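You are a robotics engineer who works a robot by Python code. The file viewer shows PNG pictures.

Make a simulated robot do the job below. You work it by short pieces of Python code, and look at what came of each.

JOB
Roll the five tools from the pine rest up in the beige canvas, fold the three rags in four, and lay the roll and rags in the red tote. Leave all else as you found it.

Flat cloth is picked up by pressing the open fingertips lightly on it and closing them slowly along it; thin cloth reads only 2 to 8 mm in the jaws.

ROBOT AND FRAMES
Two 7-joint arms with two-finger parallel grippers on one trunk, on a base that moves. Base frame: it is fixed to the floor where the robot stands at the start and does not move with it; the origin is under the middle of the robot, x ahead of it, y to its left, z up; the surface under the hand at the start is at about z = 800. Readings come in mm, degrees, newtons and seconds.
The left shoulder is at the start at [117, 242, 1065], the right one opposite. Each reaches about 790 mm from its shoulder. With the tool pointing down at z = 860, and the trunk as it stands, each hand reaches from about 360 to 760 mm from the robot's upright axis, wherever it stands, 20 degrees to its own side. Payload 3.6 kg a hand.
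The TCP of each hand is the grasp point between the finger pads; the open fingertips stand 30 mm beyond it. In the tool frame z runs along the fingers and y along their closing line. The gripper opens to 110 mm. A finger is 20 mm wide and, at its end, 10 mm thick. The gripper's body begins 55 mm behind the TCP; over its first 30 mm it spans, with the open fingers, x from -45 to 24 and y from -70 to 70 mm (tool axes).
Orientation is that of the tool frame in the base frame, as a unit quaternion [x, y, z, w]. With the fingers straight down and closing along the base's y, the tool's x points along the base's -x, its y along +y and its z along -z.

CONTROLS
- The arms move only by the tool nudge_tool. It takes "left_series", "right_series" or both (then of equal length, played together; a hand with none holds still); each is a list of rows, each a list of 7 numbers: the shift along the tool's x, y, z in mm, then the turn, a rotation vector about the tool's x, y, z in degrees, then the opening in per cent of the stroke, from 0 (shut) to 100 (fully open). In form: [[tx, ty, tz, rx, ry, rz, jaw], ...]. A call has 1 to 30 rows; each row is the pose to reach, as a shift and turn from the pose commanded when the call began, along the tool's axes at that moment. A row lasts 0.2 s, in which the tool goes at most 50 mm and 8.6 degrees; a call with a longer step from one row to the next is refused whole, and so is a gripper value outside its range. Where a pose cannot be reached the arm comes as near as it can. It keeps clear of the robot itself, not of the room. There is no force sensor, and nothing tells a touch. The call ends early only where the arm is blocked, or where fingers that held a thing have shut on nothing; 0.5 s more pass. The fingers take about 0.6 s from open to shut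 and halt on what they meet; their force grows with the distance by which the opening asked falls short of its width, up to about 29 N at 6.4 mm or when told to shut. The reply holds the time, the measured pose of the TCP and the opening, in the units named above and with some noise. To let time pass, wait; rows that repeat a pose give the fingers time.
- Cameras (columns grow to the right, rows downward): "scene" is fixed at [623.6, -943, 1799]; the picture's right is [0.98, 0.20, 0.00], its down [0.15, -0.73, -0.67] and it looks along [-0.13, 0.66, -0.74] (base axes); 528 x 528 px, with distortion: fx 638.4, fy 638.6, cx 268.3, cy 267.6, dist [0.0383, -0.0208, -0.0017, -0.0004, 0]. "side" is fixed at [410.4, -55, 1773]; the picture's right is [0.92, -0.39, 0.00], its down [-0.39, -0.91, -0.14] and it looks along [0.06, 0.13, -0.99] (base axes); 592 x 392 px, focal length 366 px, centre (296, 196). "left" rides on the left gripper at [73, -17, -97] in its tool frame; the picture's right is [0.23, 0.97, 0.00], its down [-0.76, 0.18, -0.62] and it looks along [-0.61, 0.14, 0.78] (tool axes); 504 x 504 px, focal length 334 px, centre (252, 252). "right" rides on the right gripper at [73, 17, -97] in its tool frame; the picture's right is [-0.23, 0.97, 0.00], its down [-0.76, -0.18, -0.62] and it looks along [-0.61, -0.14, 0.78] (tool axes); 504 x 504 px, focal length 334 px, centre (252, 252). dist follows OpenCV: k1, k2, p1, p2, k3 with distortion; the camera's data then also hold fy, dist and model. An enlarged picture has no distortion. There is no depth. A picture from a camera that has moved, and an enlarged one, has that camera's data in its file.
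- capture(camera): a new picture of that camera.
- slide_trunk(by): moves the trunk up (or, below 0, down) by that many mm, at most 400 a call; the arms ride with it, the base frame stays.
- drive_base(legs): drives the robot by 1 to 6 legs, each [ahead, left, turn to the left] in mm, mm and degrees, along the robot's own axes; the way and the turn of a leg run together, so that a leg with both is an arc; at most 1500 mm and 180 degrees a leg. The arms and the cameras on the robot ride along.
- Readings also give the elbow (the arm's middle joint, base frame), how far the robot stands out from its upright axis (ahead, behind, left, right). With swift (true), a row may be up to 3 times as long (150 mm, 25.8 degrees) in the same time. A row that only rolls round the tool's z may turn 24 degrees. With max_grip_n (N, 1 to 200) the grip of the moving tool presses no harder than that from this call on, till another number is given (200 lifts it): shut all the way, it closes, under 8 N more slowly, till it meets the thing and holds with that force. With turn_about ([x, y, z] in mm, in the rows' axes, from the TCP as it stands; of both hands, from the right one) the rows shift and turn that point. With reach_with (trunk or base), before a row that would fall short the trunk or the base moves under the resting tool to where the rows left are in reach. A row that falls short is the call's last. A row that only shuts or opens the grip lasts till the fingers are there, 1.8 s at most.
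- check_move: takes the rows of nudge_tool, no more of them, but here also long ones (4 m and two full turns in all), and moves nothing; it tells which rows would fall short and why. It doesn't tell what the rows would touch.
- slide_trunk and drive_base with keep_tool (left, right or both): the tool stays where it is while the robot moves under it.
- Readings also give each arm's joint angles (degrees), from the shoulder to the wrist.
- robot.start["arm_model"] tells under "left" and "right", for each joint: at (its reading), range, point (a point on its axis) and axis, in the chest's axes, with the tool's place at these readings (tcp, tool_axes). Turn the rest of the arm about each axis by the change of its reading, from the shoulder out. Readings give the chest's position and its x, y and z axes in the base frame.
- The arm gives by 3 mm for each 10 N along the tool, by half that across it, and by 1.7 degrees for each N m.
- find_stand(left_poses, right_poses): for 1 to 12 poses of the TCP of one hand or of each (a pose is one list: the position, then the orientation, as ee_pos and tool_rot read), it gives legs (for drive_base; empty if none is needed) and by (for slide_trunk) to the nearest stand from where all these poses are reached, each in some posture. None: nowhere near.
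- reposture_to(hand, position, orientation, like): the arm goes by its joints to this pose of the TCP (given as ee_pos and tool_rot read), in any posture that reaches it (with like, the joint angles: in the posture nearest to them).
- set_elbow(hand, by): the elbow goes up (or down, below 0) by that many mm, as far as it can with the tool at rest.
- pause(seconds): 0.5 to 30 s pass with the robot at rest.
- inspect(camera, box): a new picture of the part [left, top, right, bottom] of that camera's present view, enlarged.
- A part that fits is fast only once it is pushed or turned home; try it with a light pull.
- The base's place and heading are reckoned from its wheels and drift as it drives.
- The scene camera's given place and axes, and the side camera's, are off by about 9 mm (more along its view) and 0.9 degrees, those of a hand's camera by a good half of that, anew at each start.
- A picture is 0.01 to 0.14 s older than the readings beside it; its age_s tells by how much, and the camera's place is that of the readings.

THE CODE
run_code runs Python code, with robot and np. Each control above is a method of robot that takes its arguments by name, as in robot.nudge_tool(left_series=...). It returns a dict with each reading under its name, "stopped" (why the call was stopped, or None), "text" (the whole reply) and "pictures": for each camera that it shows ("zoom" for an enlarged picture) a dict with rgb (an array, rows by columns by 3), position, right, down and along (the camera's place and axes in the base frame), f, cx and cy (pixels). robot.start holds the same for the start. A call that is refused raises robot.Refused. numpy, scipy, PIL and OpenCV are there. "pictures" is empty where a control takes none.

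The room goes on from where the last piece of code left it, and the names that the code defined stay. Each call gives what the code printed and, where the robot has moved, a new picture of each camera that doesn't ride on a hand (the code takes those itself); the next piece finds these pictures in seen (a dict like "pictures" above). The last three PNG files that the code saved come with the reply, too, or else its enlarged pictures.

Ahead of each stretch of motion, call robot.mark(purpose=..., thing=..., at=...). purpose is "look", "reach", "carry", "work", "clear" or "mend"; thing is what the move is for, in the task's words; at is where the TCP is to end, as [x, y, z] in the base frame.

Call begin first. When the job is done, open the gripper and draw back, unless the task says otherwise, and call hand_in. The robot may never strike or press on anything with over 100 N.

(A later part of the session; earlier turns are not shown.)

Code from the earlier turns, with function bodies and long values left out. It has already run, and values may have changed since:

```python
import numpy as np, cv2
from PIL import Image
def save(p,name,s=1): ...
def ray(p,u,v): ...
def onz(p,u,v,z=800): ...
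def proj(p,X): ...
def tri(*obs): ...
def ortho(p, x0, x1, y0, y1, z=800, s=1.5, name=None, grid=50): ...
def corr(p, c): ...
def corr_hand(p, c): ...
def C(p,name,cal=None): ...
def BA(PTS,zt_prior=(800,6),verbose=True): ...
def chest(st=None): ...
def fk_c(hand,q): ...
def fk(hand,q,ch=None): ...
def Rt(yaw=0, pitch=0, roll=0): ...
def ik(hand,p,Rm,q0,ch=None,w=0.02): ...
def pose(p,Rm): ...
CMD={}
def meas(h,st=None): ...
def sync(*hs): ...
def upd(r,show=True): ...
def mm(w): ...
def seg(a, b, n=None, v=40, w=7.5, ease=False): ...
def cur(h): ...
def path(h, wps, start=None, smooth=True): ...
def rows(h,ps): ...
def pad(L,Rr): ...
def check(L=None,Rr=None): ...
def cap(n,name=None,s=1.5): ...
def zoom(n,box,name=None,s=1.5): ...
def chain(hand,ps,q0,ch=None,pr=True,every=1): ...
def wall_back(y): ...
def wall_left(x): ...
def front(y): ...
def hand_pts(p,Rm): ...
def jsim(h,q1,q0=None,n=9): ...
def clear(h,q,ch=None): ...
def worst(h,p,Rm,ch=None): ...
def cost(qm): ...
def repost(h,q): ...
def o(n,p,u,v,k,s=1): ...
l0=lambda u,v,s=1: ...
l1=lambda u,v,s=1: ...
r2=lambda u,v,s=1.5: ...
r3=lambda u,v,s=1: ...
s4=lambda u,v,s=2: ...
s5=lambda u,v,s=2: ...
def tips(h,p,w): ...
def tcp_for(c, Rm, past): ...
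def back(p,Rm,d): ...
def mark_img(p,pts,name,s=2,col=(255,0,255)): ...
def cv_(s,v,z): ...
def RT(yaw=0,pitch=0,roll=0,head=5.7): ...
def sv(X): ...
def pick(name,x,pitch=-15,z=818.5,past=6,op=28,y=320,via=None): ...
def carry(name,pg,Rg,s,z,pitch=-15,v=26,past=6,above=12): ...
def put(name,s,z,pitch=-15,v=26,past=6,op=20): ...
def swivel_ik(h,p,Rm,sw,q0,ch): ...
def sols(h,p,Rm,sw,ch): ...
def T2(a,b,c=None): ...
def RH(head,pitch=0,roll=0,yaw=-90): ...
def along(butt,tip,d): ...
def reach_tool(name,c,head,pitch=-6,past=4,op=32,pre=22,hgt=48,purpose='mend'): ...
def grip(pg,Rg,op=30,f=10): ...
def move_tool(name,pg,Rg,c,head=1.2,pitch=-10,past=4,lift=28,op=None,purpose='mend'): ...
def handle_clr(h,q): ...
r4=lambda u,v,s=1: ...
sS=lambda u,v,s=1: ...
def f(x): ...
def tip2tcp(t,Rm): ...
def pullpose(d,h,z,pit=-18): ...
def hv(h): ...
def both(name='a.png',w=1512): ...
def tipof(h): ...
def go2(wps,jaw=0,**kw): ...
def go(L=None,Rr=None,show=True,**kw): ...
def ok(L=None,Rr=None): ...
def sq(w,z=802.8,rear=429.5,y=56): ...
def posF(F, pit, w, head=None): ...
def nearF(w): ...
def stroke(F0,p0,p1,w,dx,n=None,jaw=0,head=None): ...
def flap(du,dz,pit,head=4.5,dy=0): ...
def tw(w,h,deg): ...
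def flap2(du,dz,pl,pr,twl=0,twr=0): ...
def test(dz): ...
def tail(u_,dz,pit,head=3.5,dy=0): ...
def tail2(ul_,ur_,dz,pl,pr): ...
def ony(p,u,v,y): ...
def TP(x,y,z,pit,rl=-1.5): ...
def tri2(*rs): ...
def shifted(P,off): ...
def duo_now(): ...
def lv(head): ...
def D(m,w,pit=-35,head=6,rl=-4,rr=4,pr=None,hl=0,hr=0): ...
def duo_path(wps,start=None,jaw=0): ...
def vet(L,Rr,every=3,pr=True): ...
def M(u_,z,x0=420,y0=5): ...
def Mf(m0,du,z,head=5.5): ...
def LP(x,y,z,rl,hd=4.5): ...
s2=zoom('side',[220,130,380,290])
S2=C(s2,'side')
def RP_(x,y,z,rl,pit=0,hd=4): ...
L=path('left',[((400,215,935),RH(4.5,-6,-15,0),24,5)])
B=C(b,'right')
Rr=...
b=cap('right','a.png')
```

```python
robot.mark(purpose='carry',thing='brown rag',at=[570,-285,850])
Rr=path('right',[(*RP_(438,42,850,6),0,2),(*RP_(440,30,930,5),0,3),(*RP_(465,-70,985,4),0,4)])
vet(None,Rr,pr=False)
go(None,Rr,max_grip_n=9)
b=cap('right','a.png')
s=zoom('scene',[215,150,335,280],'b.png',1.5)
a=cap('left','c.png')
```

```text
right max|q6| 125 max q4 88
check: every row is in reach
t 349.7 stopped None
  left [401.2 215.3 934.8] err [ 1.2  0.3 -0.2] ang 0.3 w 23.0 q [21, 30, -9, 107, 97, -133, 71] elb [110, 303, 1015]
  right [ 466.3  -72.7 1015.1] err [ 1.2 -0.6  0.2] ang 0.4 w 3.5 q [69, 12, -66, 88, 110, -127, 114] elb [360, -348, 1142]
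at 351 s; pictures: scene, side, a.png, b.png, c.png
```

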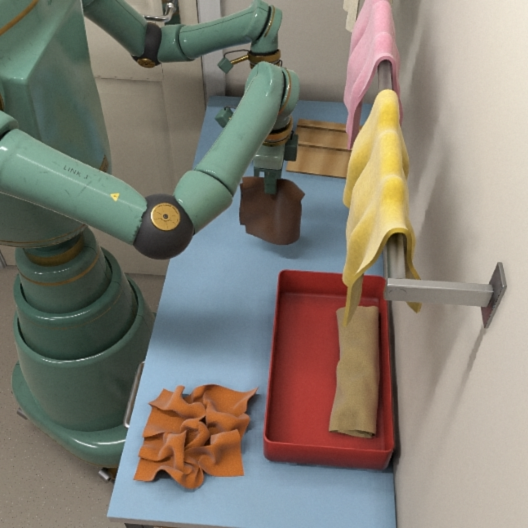

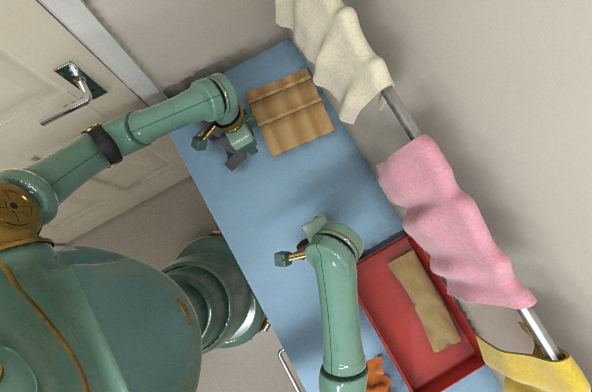

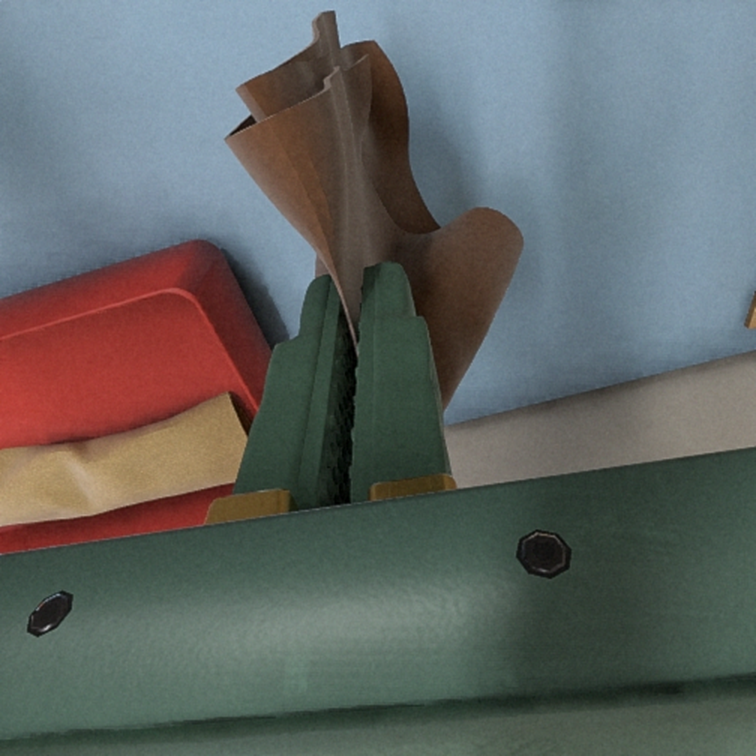

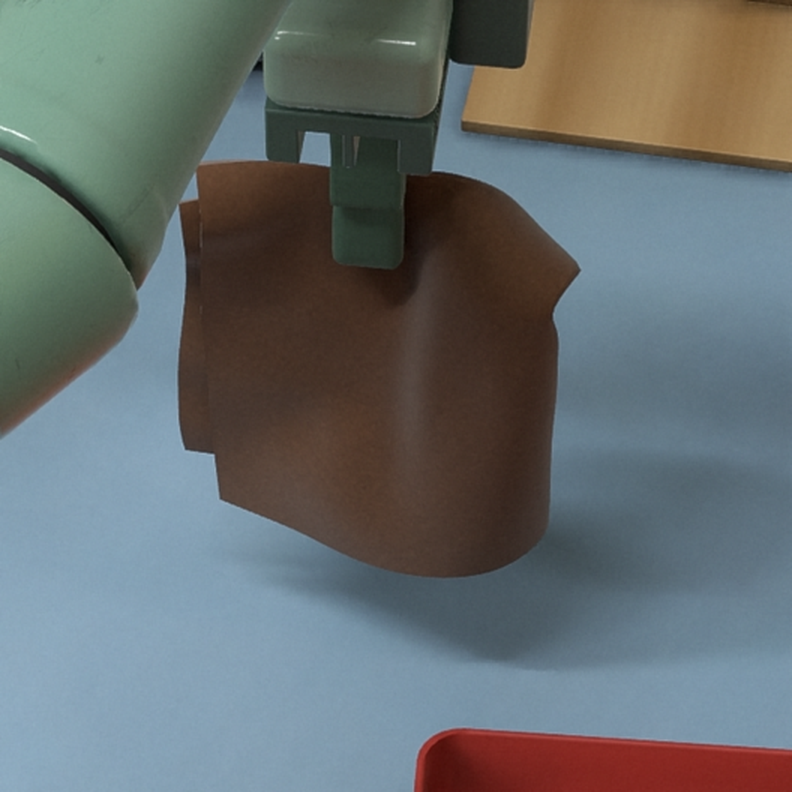

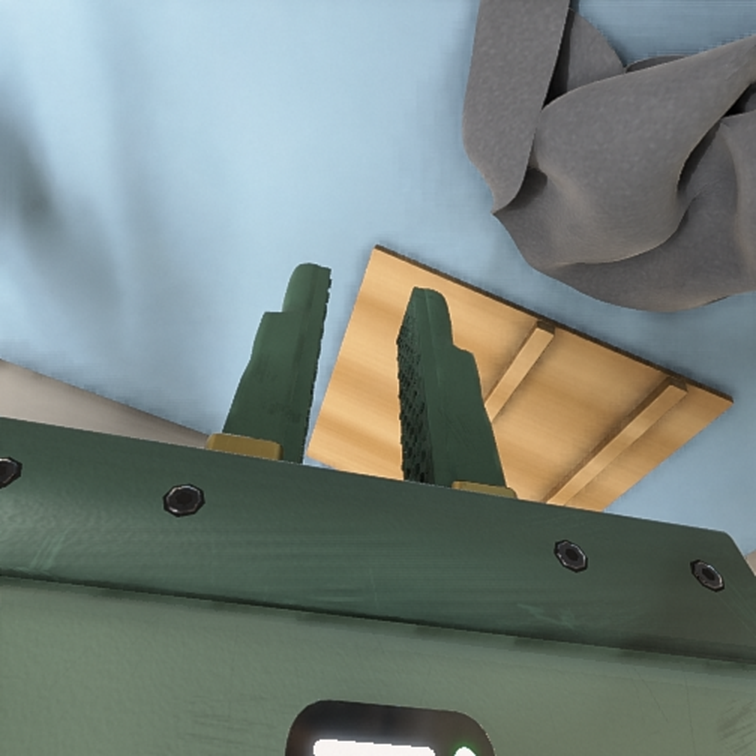

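```python
Rr=path('right',[(*RP_(530,-115,965,4,-6,6),0,3),(*RP_(570,-165,945,5,-11,6),0,3),(*RP_(575,-205,917,8,-8,6),0,3),(*RP_(578,-238,884,15,-3,6),0,3),(*RP_(581,-266,848,26,0,6),0,3),(*RP_(583,-284,824,35,0,6),0,3)])
vet(None,Rr,every=3)
go(None,Rr,max_grip_n=9)
b=cap('right','a.png')
s=zoom('scene',[250,250,400,420],'b.png',1.5)
s2=zoom('side',[330,220,470,360],'c.png',1.5)
```

```text
[486, -87, 1008] e0.0 [67, 13, -65, 87, 105, -125, 109] elb [357, -356, 1137] wr [480, -101, 1198]
[540, -134, 988] e0.0 [64, 17, -60, 82, 93, -117, 92] elb [348, -381, 1124] wr [516, -151, 1176]
[567, -182, 965] e0.0 [60, 22, -56, 80, 87, -109, 80] elb [336, -410, 1113] wr [536, -205, 1151]
[573, -222, 935] e0.0 [57, 26, -52, 75, 90, -104, 68] elb [324, -430, 1103] wr [556, -257, 1121]
[579, -257, 900] e0.0 [54, 27, -46, 64, 95, -99, 52] elb [315, -437, 1094] wr [579, -318, 1080]
[583, -286, 866] e0.0 [52, 25, -40, 48, 102, -95, 33] elb [314, -430, 1089] wr [593, -378, 1032]
[585, -301, 849] e0.0 [54, 22, -36, 35, 106, -95, 21] elb [321, -418, 1093] wr [596, -409, 1004]
right max|q6| 125 max q4 87
check: every row is in reach
t 356.1 stopped None
  left [401.2 215.2 935. ] err [1.2 0.2 0. ] ang 0.3 w 23.0 q [21, 30, -9, 107, 97, -133, 71] elb [110, 304, 1015]
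  right [ 585.3 -300.9  847. ] err [ 0.5  0.2 -1.6] ang 0.3 w 3.5 q [54, 22, -35, 34, 105, -95, 20] elb [321, -416, 1092]
at 356 s; pictures: scene, side, a.png, b.png, c.png
```

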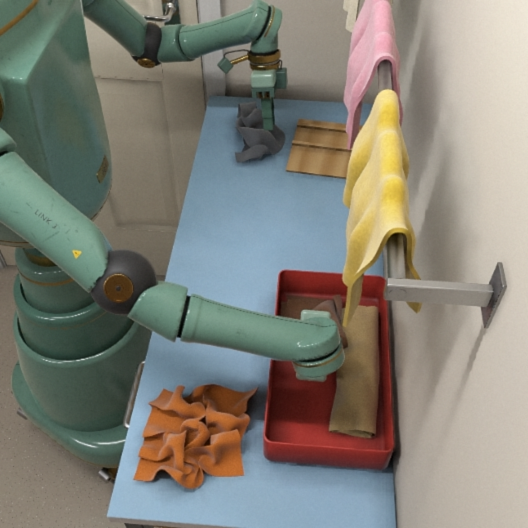

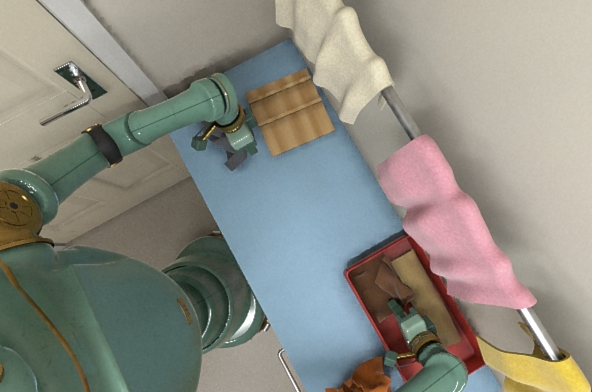

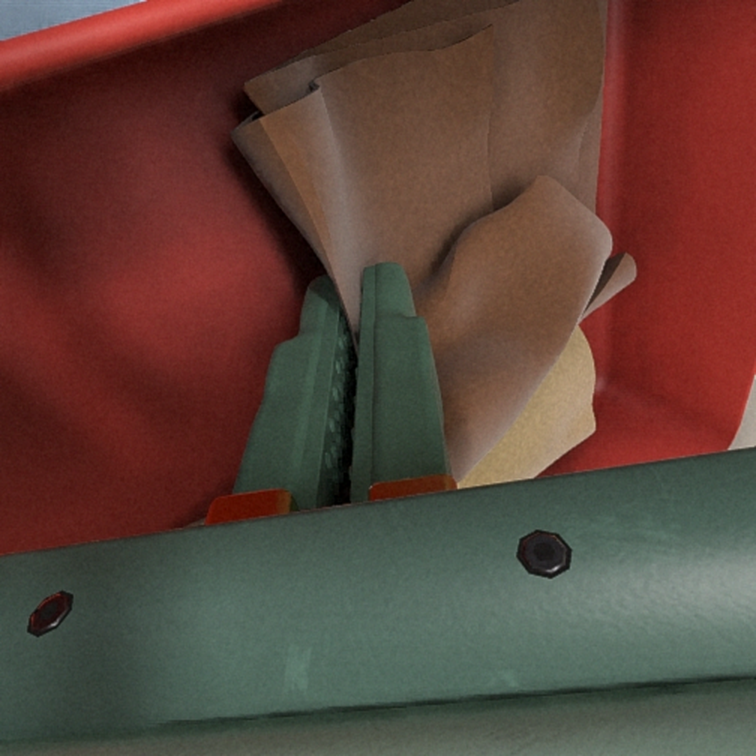

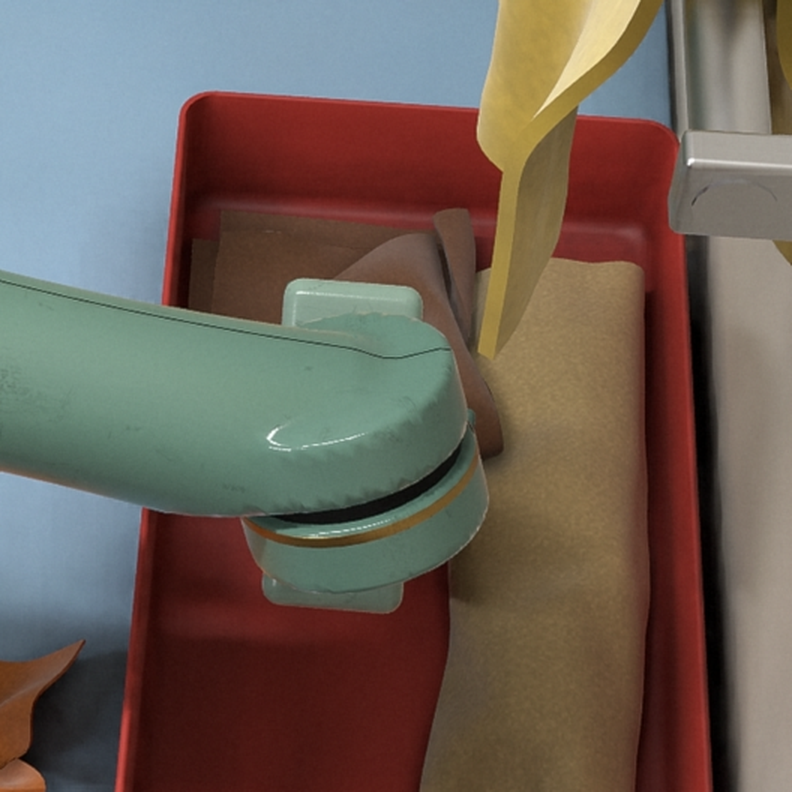

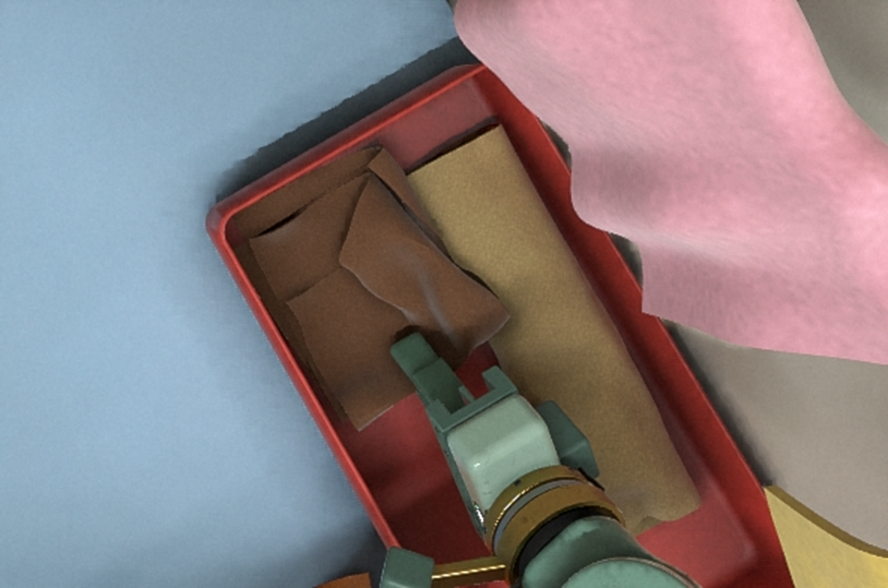

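```python
robot.mark(purpose='clear',thing='brown rag',at=[560,-345,930])
Rr=path('right',[(*RP_(583,-286,823,35,0,6),16,3),(*RP_(585,-318,830,32,-2,6),18,3),(*RP_(580,-335,865,22,-5,6),24,2),(*RP_(562,-330,905,10,-10,6),28,2)],smooth=False)
go(None,Rr,max_grip_n=9)
b=cap('right','a.png')
s=zoom('scene',[265,265,385,385],'b.png',1.6)
s2=zoom('side',[335,225,445,335]);S2=C(s2,'side')
_=ortho(S2,490,690,-350,-140,z=815,s=4.5,grid=10,name='c.png')
```

```text
t 358.8 stopped None
  left [401.1 215.3 934.9] err [ 1.1  0.3 -0.1] ang 0.3 w 23.0 q [21, 30, -9, 107, 97, -133, 71] elb [110, 304, 1015]
  right [ 557.1 -335.5  933.1] err [-0.3  0.1 -1. ] ang 0.4 w 27.5 q [47, 42, -43, 86, 90, -100, 60] elb [275, -512, 1100]
at 359 s; pictures: scene, side, a.png, b.png, c.png
```

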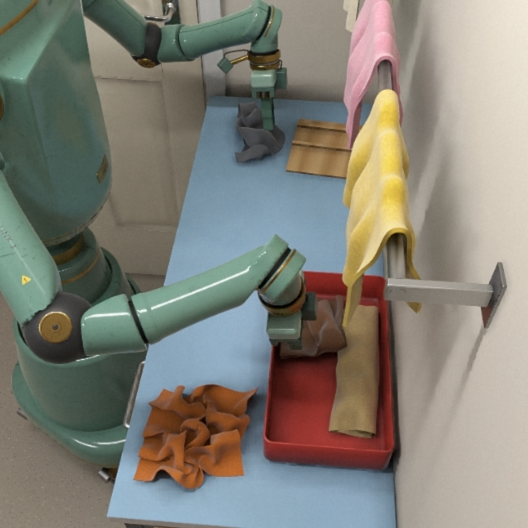

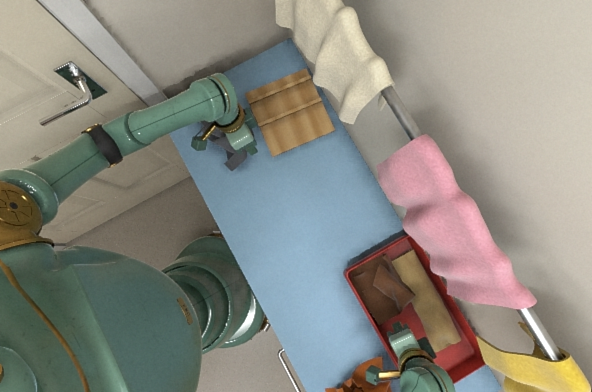

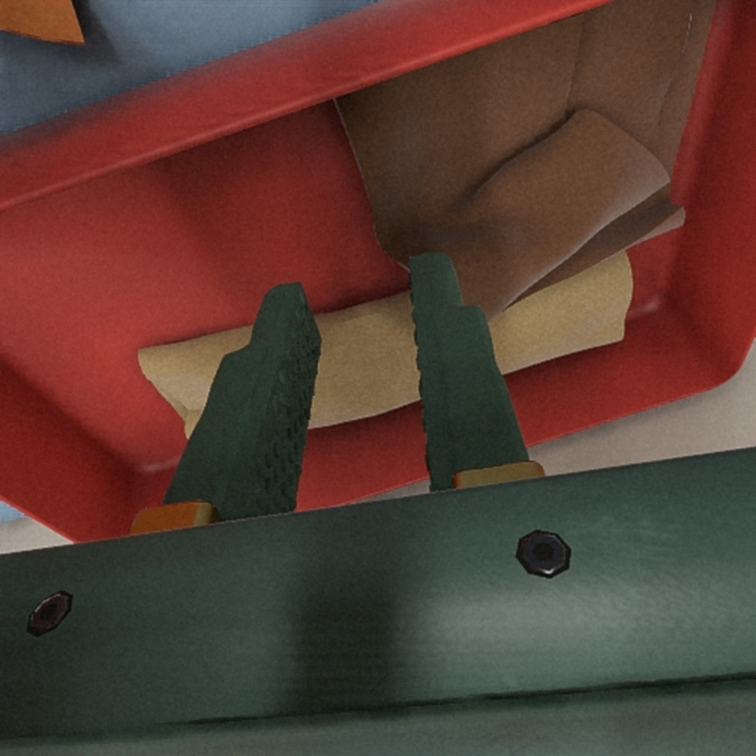

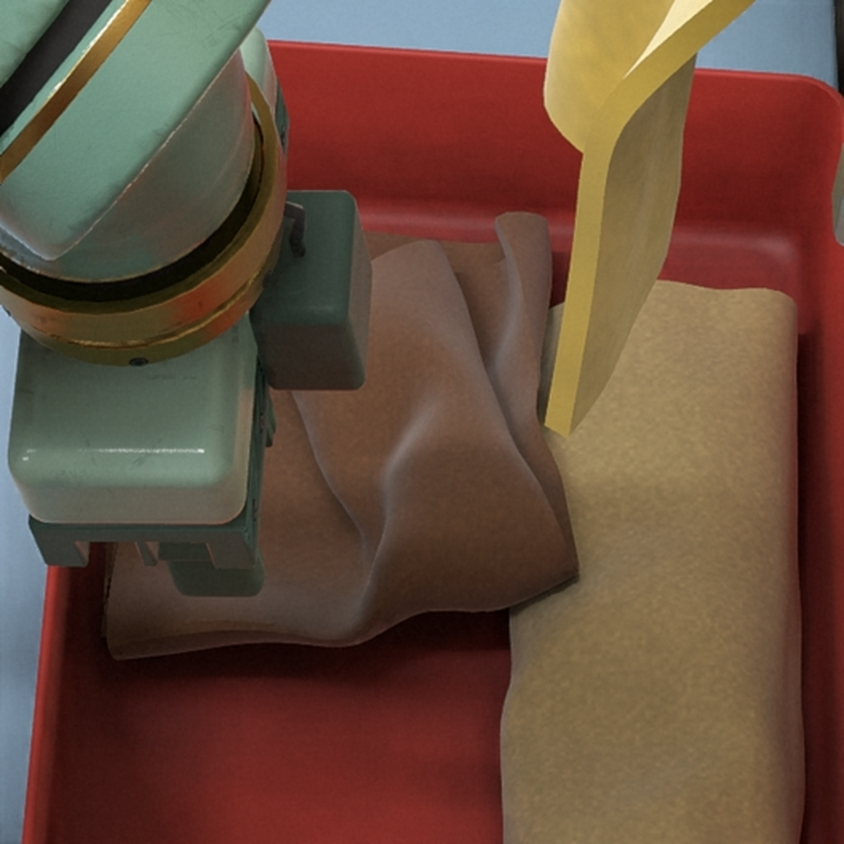

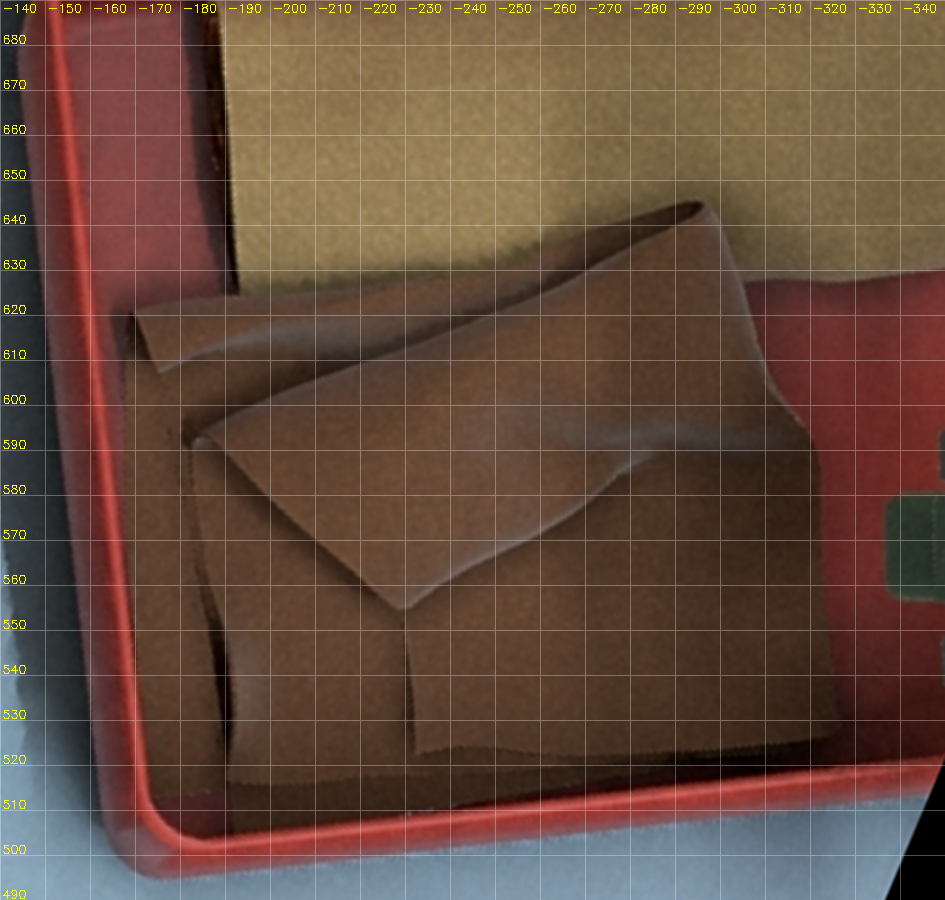

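```python
s=zoom('scene',[125,370,265,500],'b.png',1.8);S=C(s,'scene')
_=ortho(S,280,530,-600,-370,z=802,s=4,grid=20,name='a.png')
s2=zoom('side',[310,335,400,392],'c.png',1.5);S2=C(s2,'side')
```

```text
at 359 s; pictures: b.png, a.png, c.png
```

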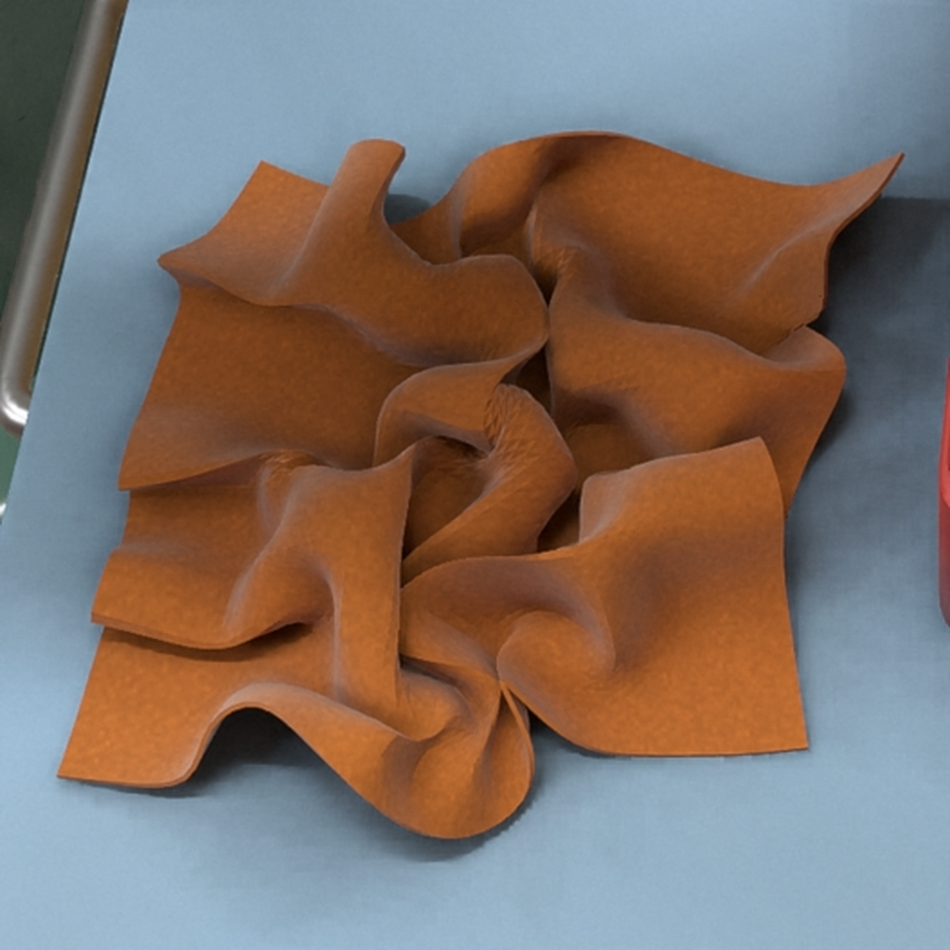

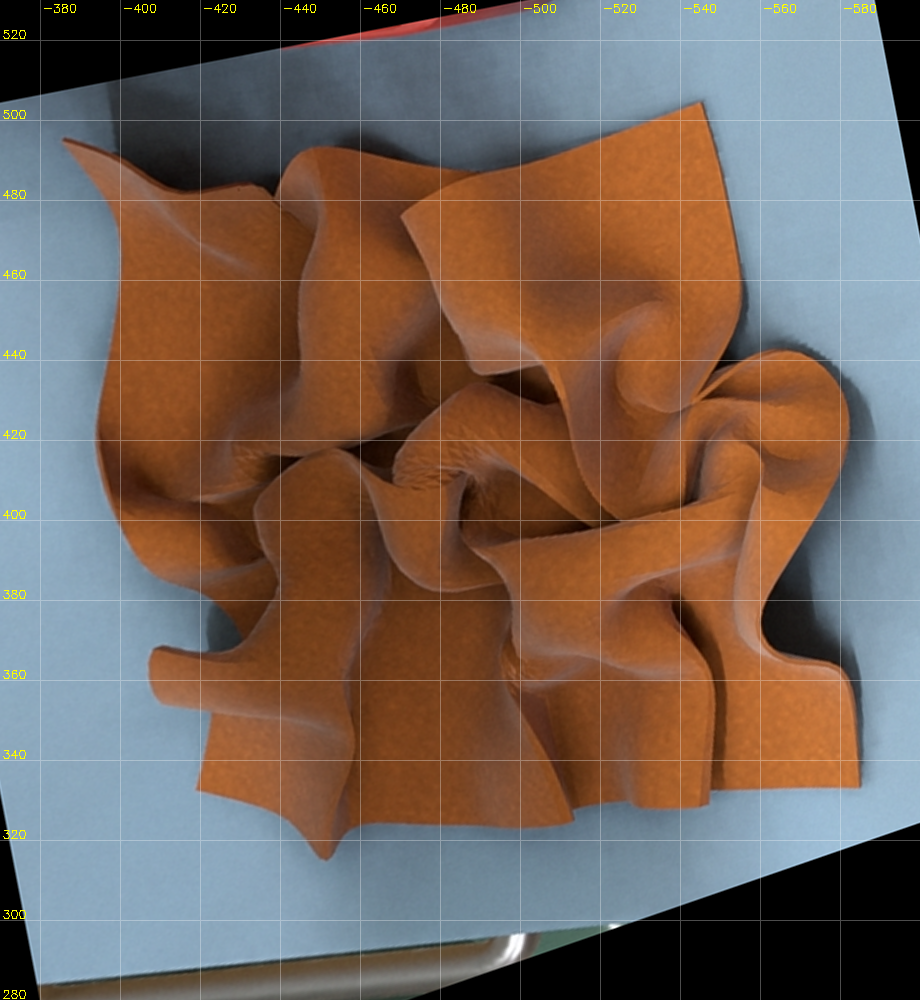

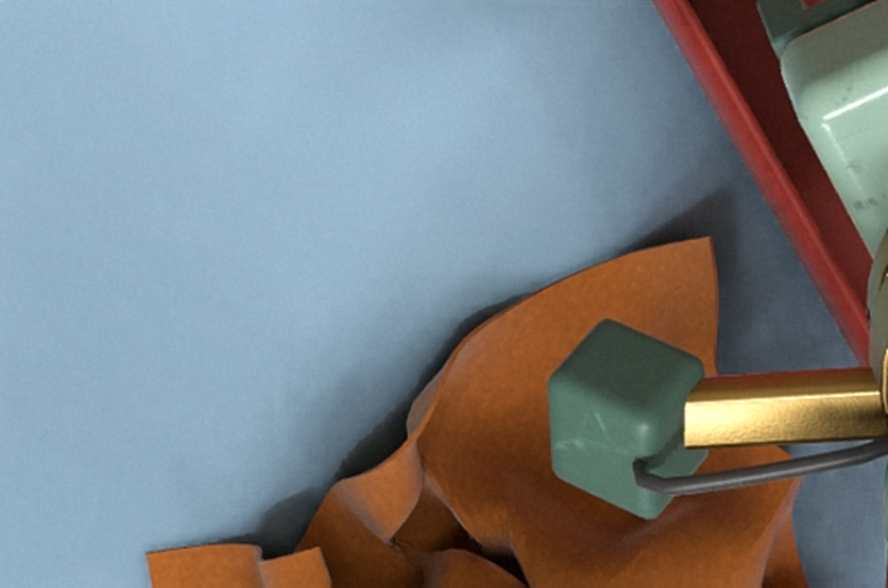

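```python
print(tri2((S,902/1.8,154/1.8),(S2,710/1.5,237/1.5)))
robot.mark(purpose='reach',thing='orange rag',at=[499,-408,836])
RO=RH(0,0,0,170)
Rr=path('right',[((530,-360,935),RH(3,-5,5,85),32,12),(tip2tcp([499,-408,858],RO),RO,36,12)])
vet(None,Rr,every=6)
```

```text
(array([ 499.5, -396.8,  822. ]), [2.1, 2.1])
[555, -338, 934] e0.0 [47, 42, -43, 86, 91, -101, 53] elb [275, -513, 1102] wr [528, -373, 1119]
[541, -350, 935] e0.0 [47, 43, -44, 87, 94, -106, 14] elb [272, -519, 1105] wr [524, -377, 1122]
[527, -364, 931] e0.0 [46, 45, -44, 90, 94, -109, -24] elb [265, -528, 1106] wr [514, -381, 1120]
[512, -388, 908] e0.0 [43, 46, -43, 88, 94, -110, -67] elb [253, -534, 1101] wr [509, -398, 1097]
[499, -408, 888] e0.0 [40, 48, -43, 88, 91, -109, -103] elb [242, -540, 1097] wr [499, -408, 1078]
right max|q6| 110 max q4 90
check: every row is in reach
at 359 s; pictures: scene, side
```

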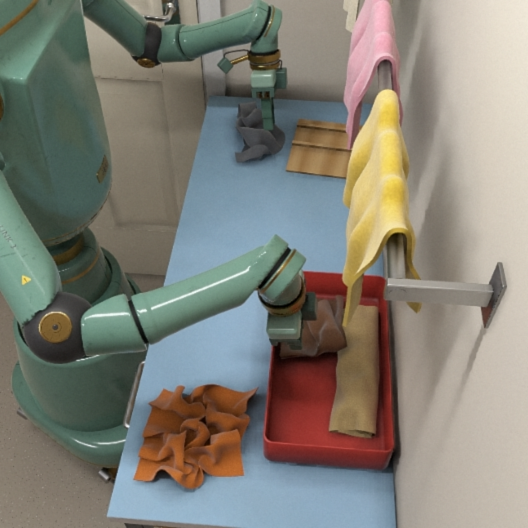

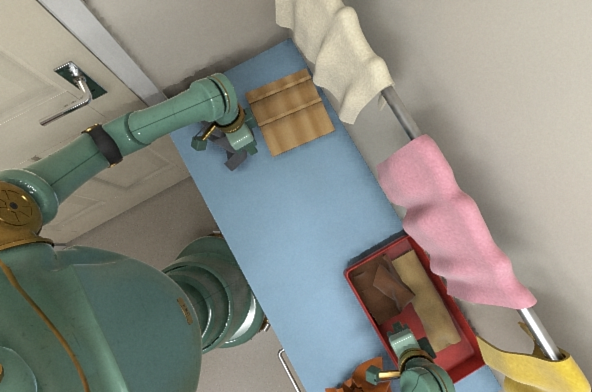

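```python
Rr=path('right',[((522,-372,940),RH(3,-5,5,85),32,12),((499,-404,930),RH(0,0,1,150),36,9),(tip2tcp([499,-408,858],RO),RO,36,3)])
ok(None,Rr)
go(None,Rr,max_grip_n=14)
b=cap('right','a.png');B=C(b,'right')
s=zoom('scene',[195,330,305,440],'b.png',1.5);S=C(s,'scene')
_=ortho(B,440,540,-460,-360,z=825,s=7,grid=10,name='c.png')
```

```text
check: every row is in reach
t 364.1 stopped None
  left [401.2 215.2 935. ] err [1.2 0.2 0. ] ang 0.3 w 23.0 q [21, 30, -9, 108, 97, -133, 71] elb [110, 304, 1015]
  right [ 499.5 -407.6  887. ] err [ 0.5  0.4 -1. ] ang 0.5 w 36.5 q [39, 47, -42, 88, 92, -110, -103] elb [242, -538, 1092]
at 364 s; pictures: scene, side, a.png, b.png, c.png
```

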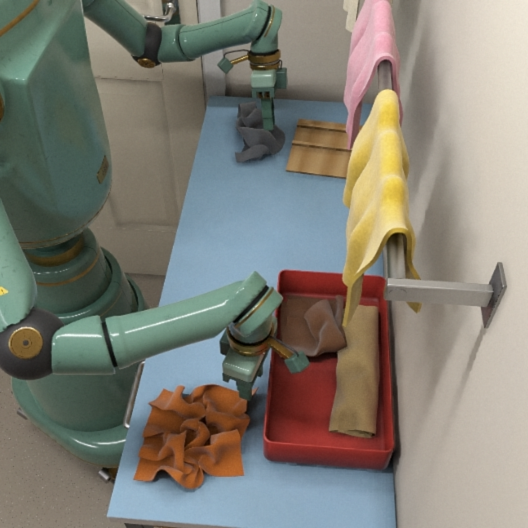

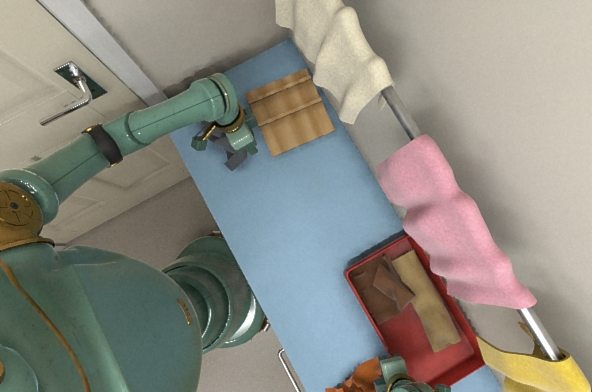

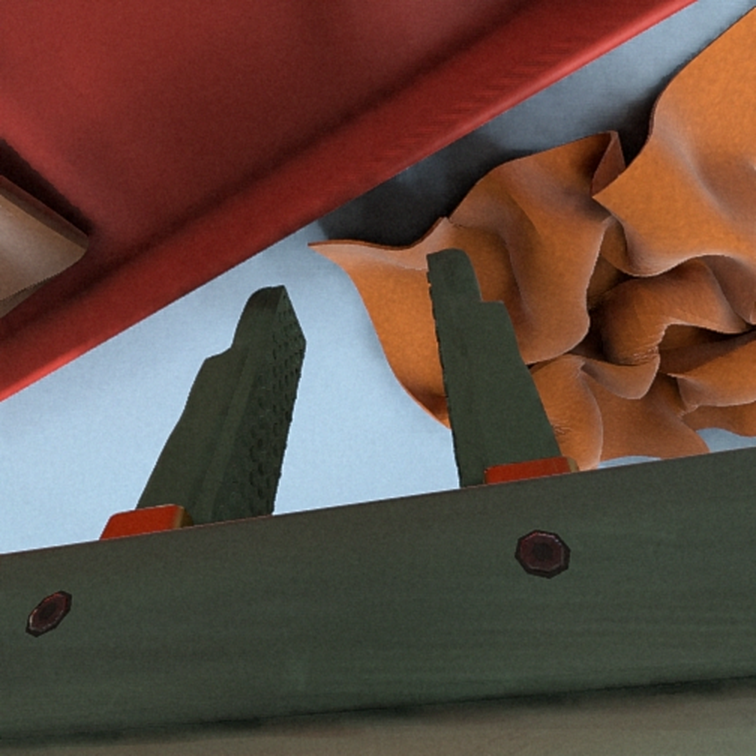

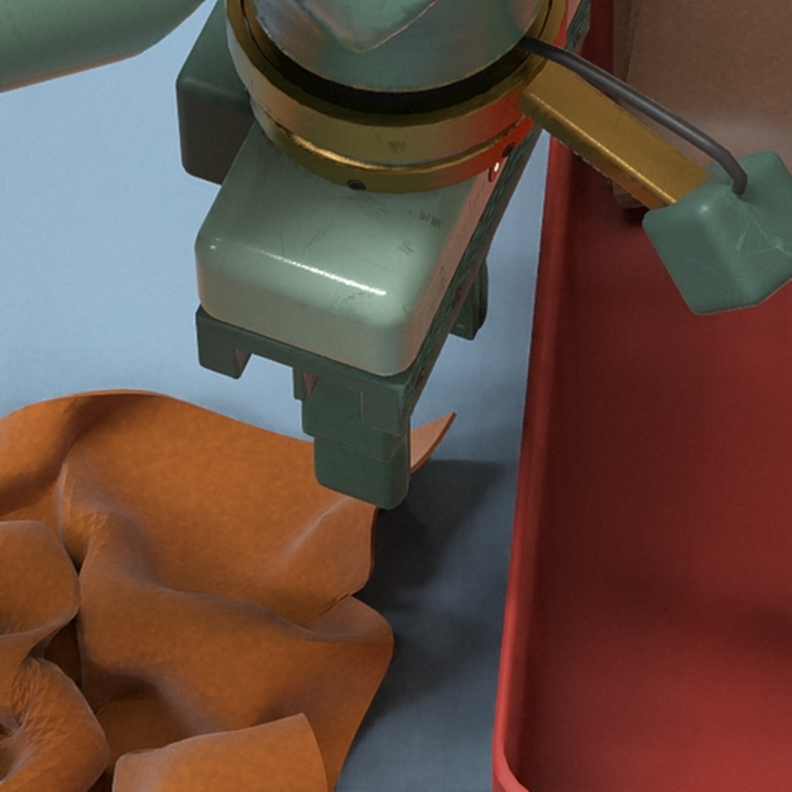

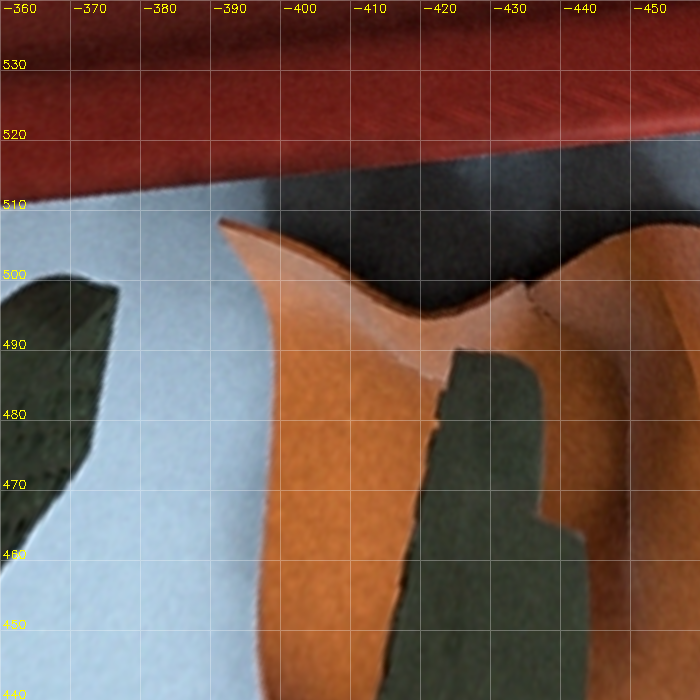

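```python
t=np.array([495,-403.5,804.])
Rr=path('right',[(tip2tcp(t+[0,0,22],RO),RO,36,2),(tip2tcp(t,RO),RO,36,3),(tip2tcp(t+[-2,-12,0],RO),RO,0,7),(None,None,0,1)],smooth=False)
go(None,Rr,max_grip_n=14)
b=cap('right','a.png')
s=zoom('scene',[195,340,305,450],'b.png',1.5)
```

```text
t 366.8 stopped None
  left [401.2 215.3 934.9] err [ 1.2  0.3 -0.1] ang 0.3 w 23.0 q [21, 30, -9, 108, 97, -133, 71] elb [110, 304, 1015]
  right [ 493.4 -415.6  832.7] err [ 0.4 -0.1 -1.3] ang 0.3 w 0.0 q [35, 44, -42, 82, 84, -101, -111] elb [232, -529, 1074]
at 367 s; pictures: scene, side, a.png, b.png
```

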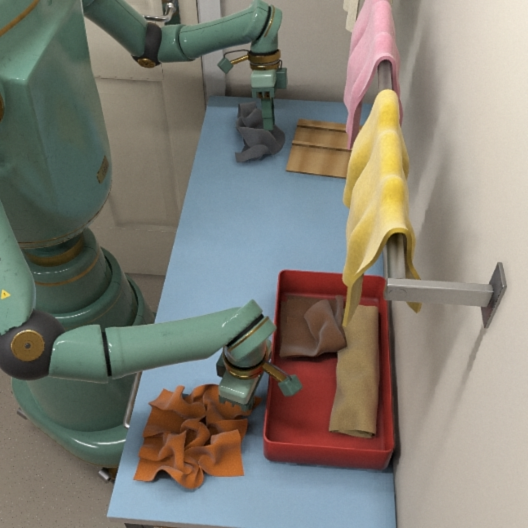

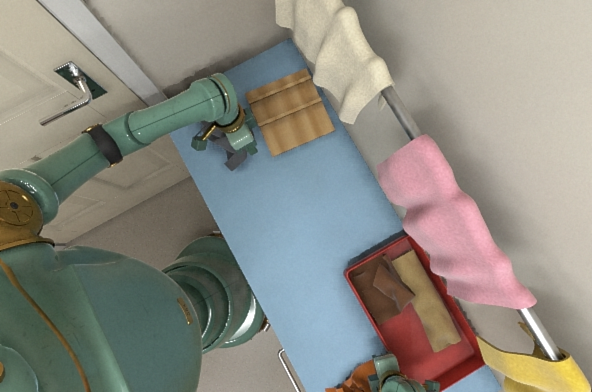

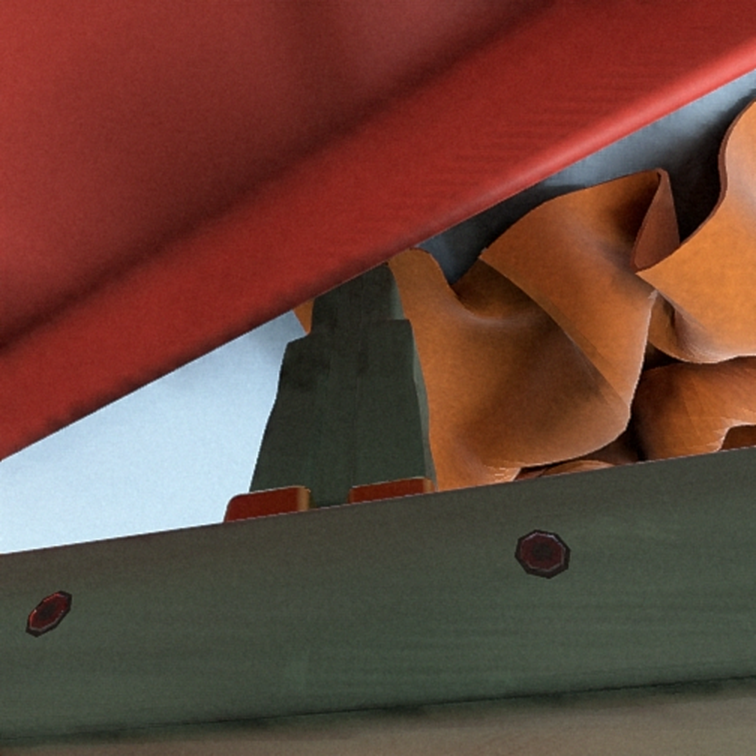

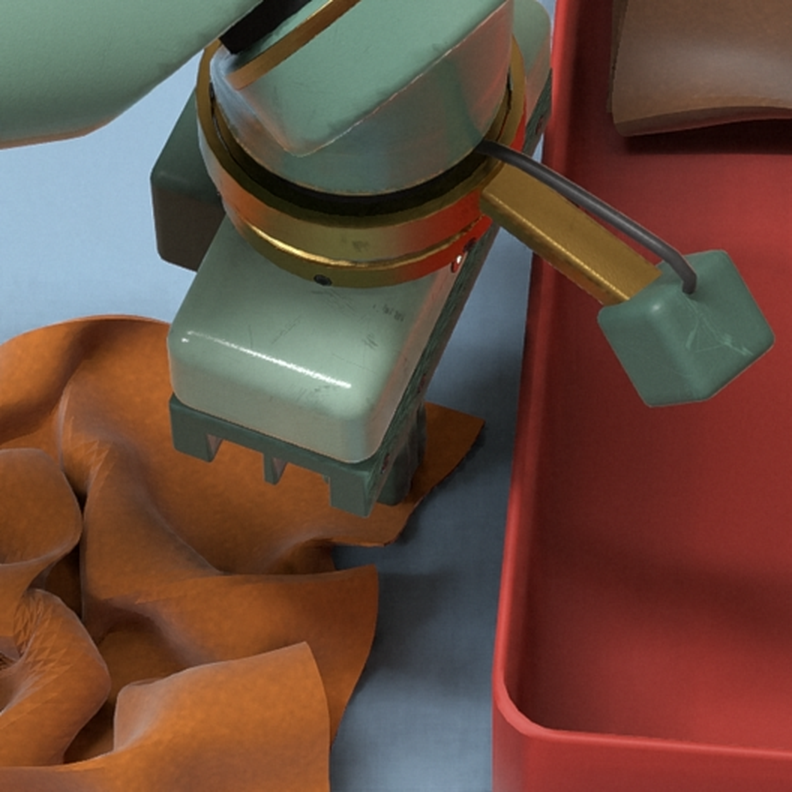

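```python
robot.mark(purpose='mend',thing='orange rag',at=[500,-398,830])
Rr=path('right',[(tip2tcp([493,-410,822],RO),RO,10,1),(tip2tcp([492,-400,835],RO),RO,36,2)],smooth=False)
go(None,Rr,max_grip_n=14)
b=cap('right','a.png');B=C(b,'right')
s=zoom('scene',[195,340,305,450],'b.png',1.5);S=C(s,'scene')
s2=zoom('side',[330,330,410,392],'c.png',1.5);S2=C(s2,'side')
```

```text
t 367.8 stopped None
  left [401.2 215.2 934.9] err [ 1.2  0.2 -0.1] ang 0.3 w 23.0 q [21, 30, -9, 107, 97, -133, 71] elb [110, 304, 1015]
  right [ 492.2 -400.2  863.8] err [ 0.2 -0.2 -1.2] ang 0.3 w 35.8 q [36, 45, -41, 88, 87, -108, -104] elb [235, -531, 1079]
at 368 s; pictures: scene, side, a.png, b.png, c.png
```

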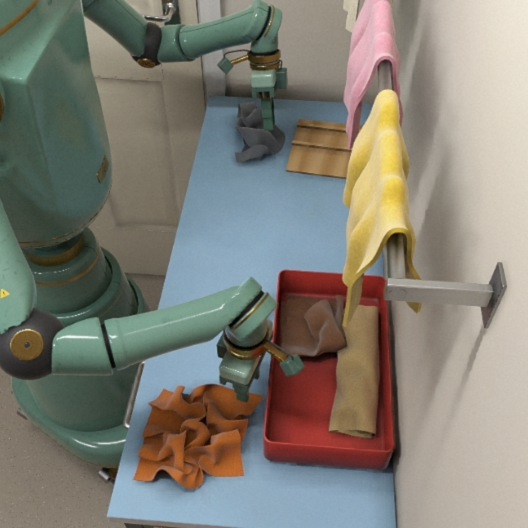

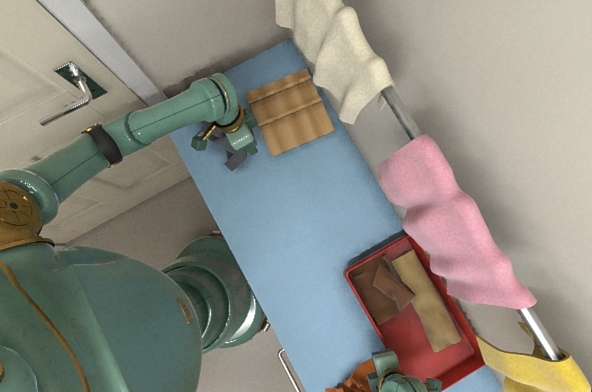

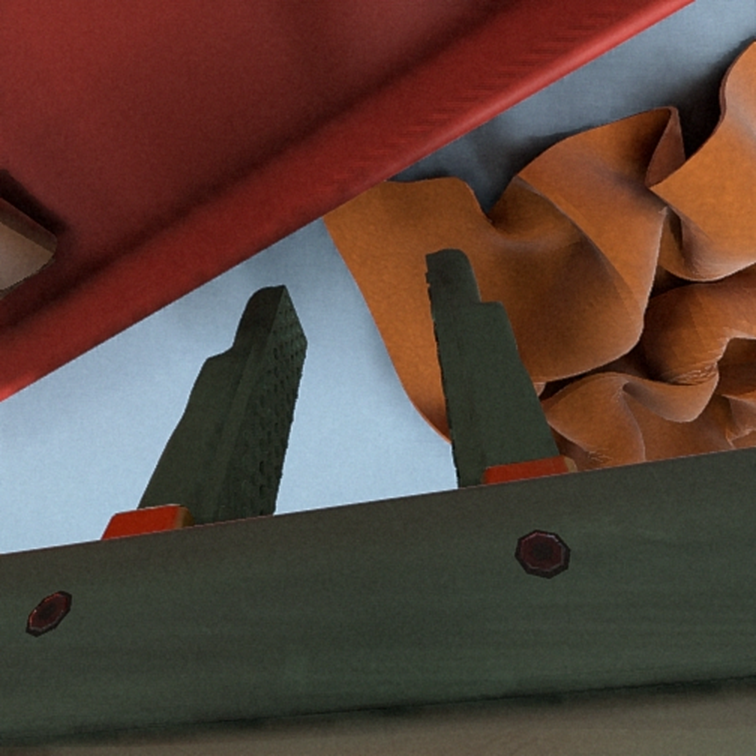

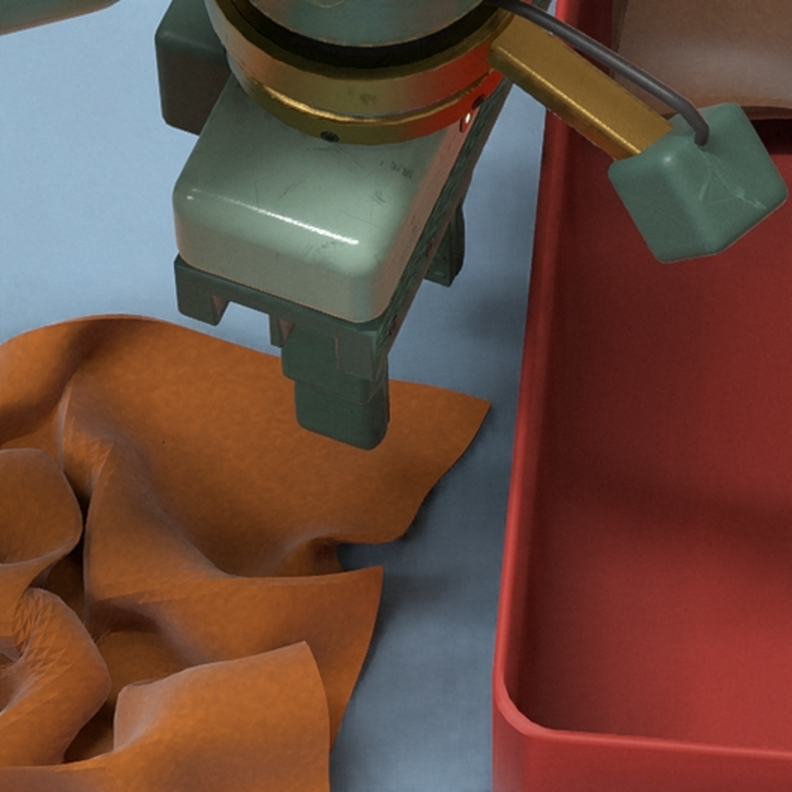

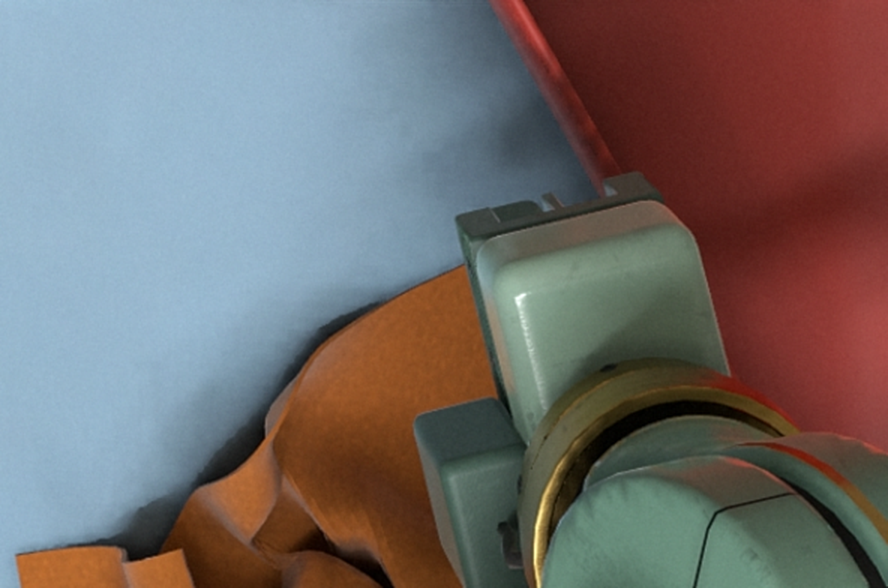

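```python
i1=ortho(B,440,540,-460,-360,z=802,s=6,grid=10)
i2=ortho(S,440,540,-460,-360,z=800,s=6,grid=10)
Image.fromarray(np.hstack([i1,i2])).save('a.png')
p,Rm=meas('right')
for sy in(-1,1):
  for sx in (-10,10):
    t=p+Rm.apply([sx,sy*27.9,30]); print(sy,sx,t,proj(S,t[None])*1.5)
```

```text
-1 -10 [ 487.1 -370.9  833.9] [[432.2 215.1]]
-1 10 [ 506.8 -374.4  833.8] [[509.5 241. ]]
1 -10 [ 477.3 -425.8  833.8] [[344.2 407.7]]
1 10 [ 497.  -429.4  833.7] [[423.5 435.3]]
at 368 s; pictures: a.png
```

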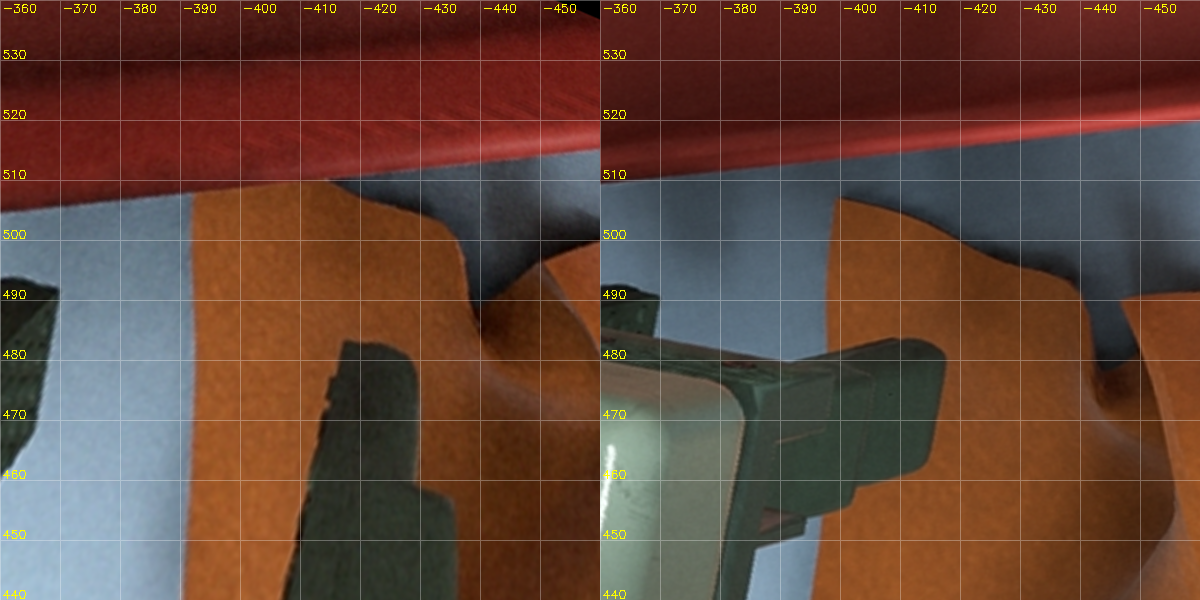

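```python
def touch(h,t,Rm,jaw,want=1.8,n=2,gn=14):
    t=np.array(t,float)
    P=path(h,[(tip2tcp(t+[0,0,8],Rm),Rm,jaw,n),(tip2tcp(t,Rm),Rm,jaw,2)],smooth=False)
    go(*( (P,None) if h=='left' else (None,P)),max_grip_n=gn,show=False)
    ez=meas(h)[0][2]-CMD[h][0][2]; print('ez',round(ez,2)); return ez
RO=RH(0,0,-2,180)
t=np.array([505,-400,799.5])
ez=touch('right',t,RO,32)
t[2]+=min(0,max(-2.5,ez-1.2))
Rr=path('right',[(tip2tcp(t,RO),RO,32,1),(tip2tcp(t+[0,-5,0],RO),RO,0,8),(None,None,0,1)],smooth=False)
go(None,Rr,max_grip_n=14)
b=cap('right','a.png')
s=zoom('scene',[195,340,305,450],'b.png',1.5)
```

```text
ez 2.22
t 372.0 stopped None
  left [400.8 215.6 935.4] err [0.8 0.6 0.4] ang 0.3 w 23.0 q [21, 30, -9, 107, 97, -133, 71] elb [110, 304, 1015]
  right [ 506.4 -403.5  832.4] err [1.4 0.5 2.9] ang 0.2 w 1.9 q [37, 41, -42, 79, 81, -103, -120] elb [244, -512, 1069]
at 372 s; pictures: scene, side, a.png, b.png
```

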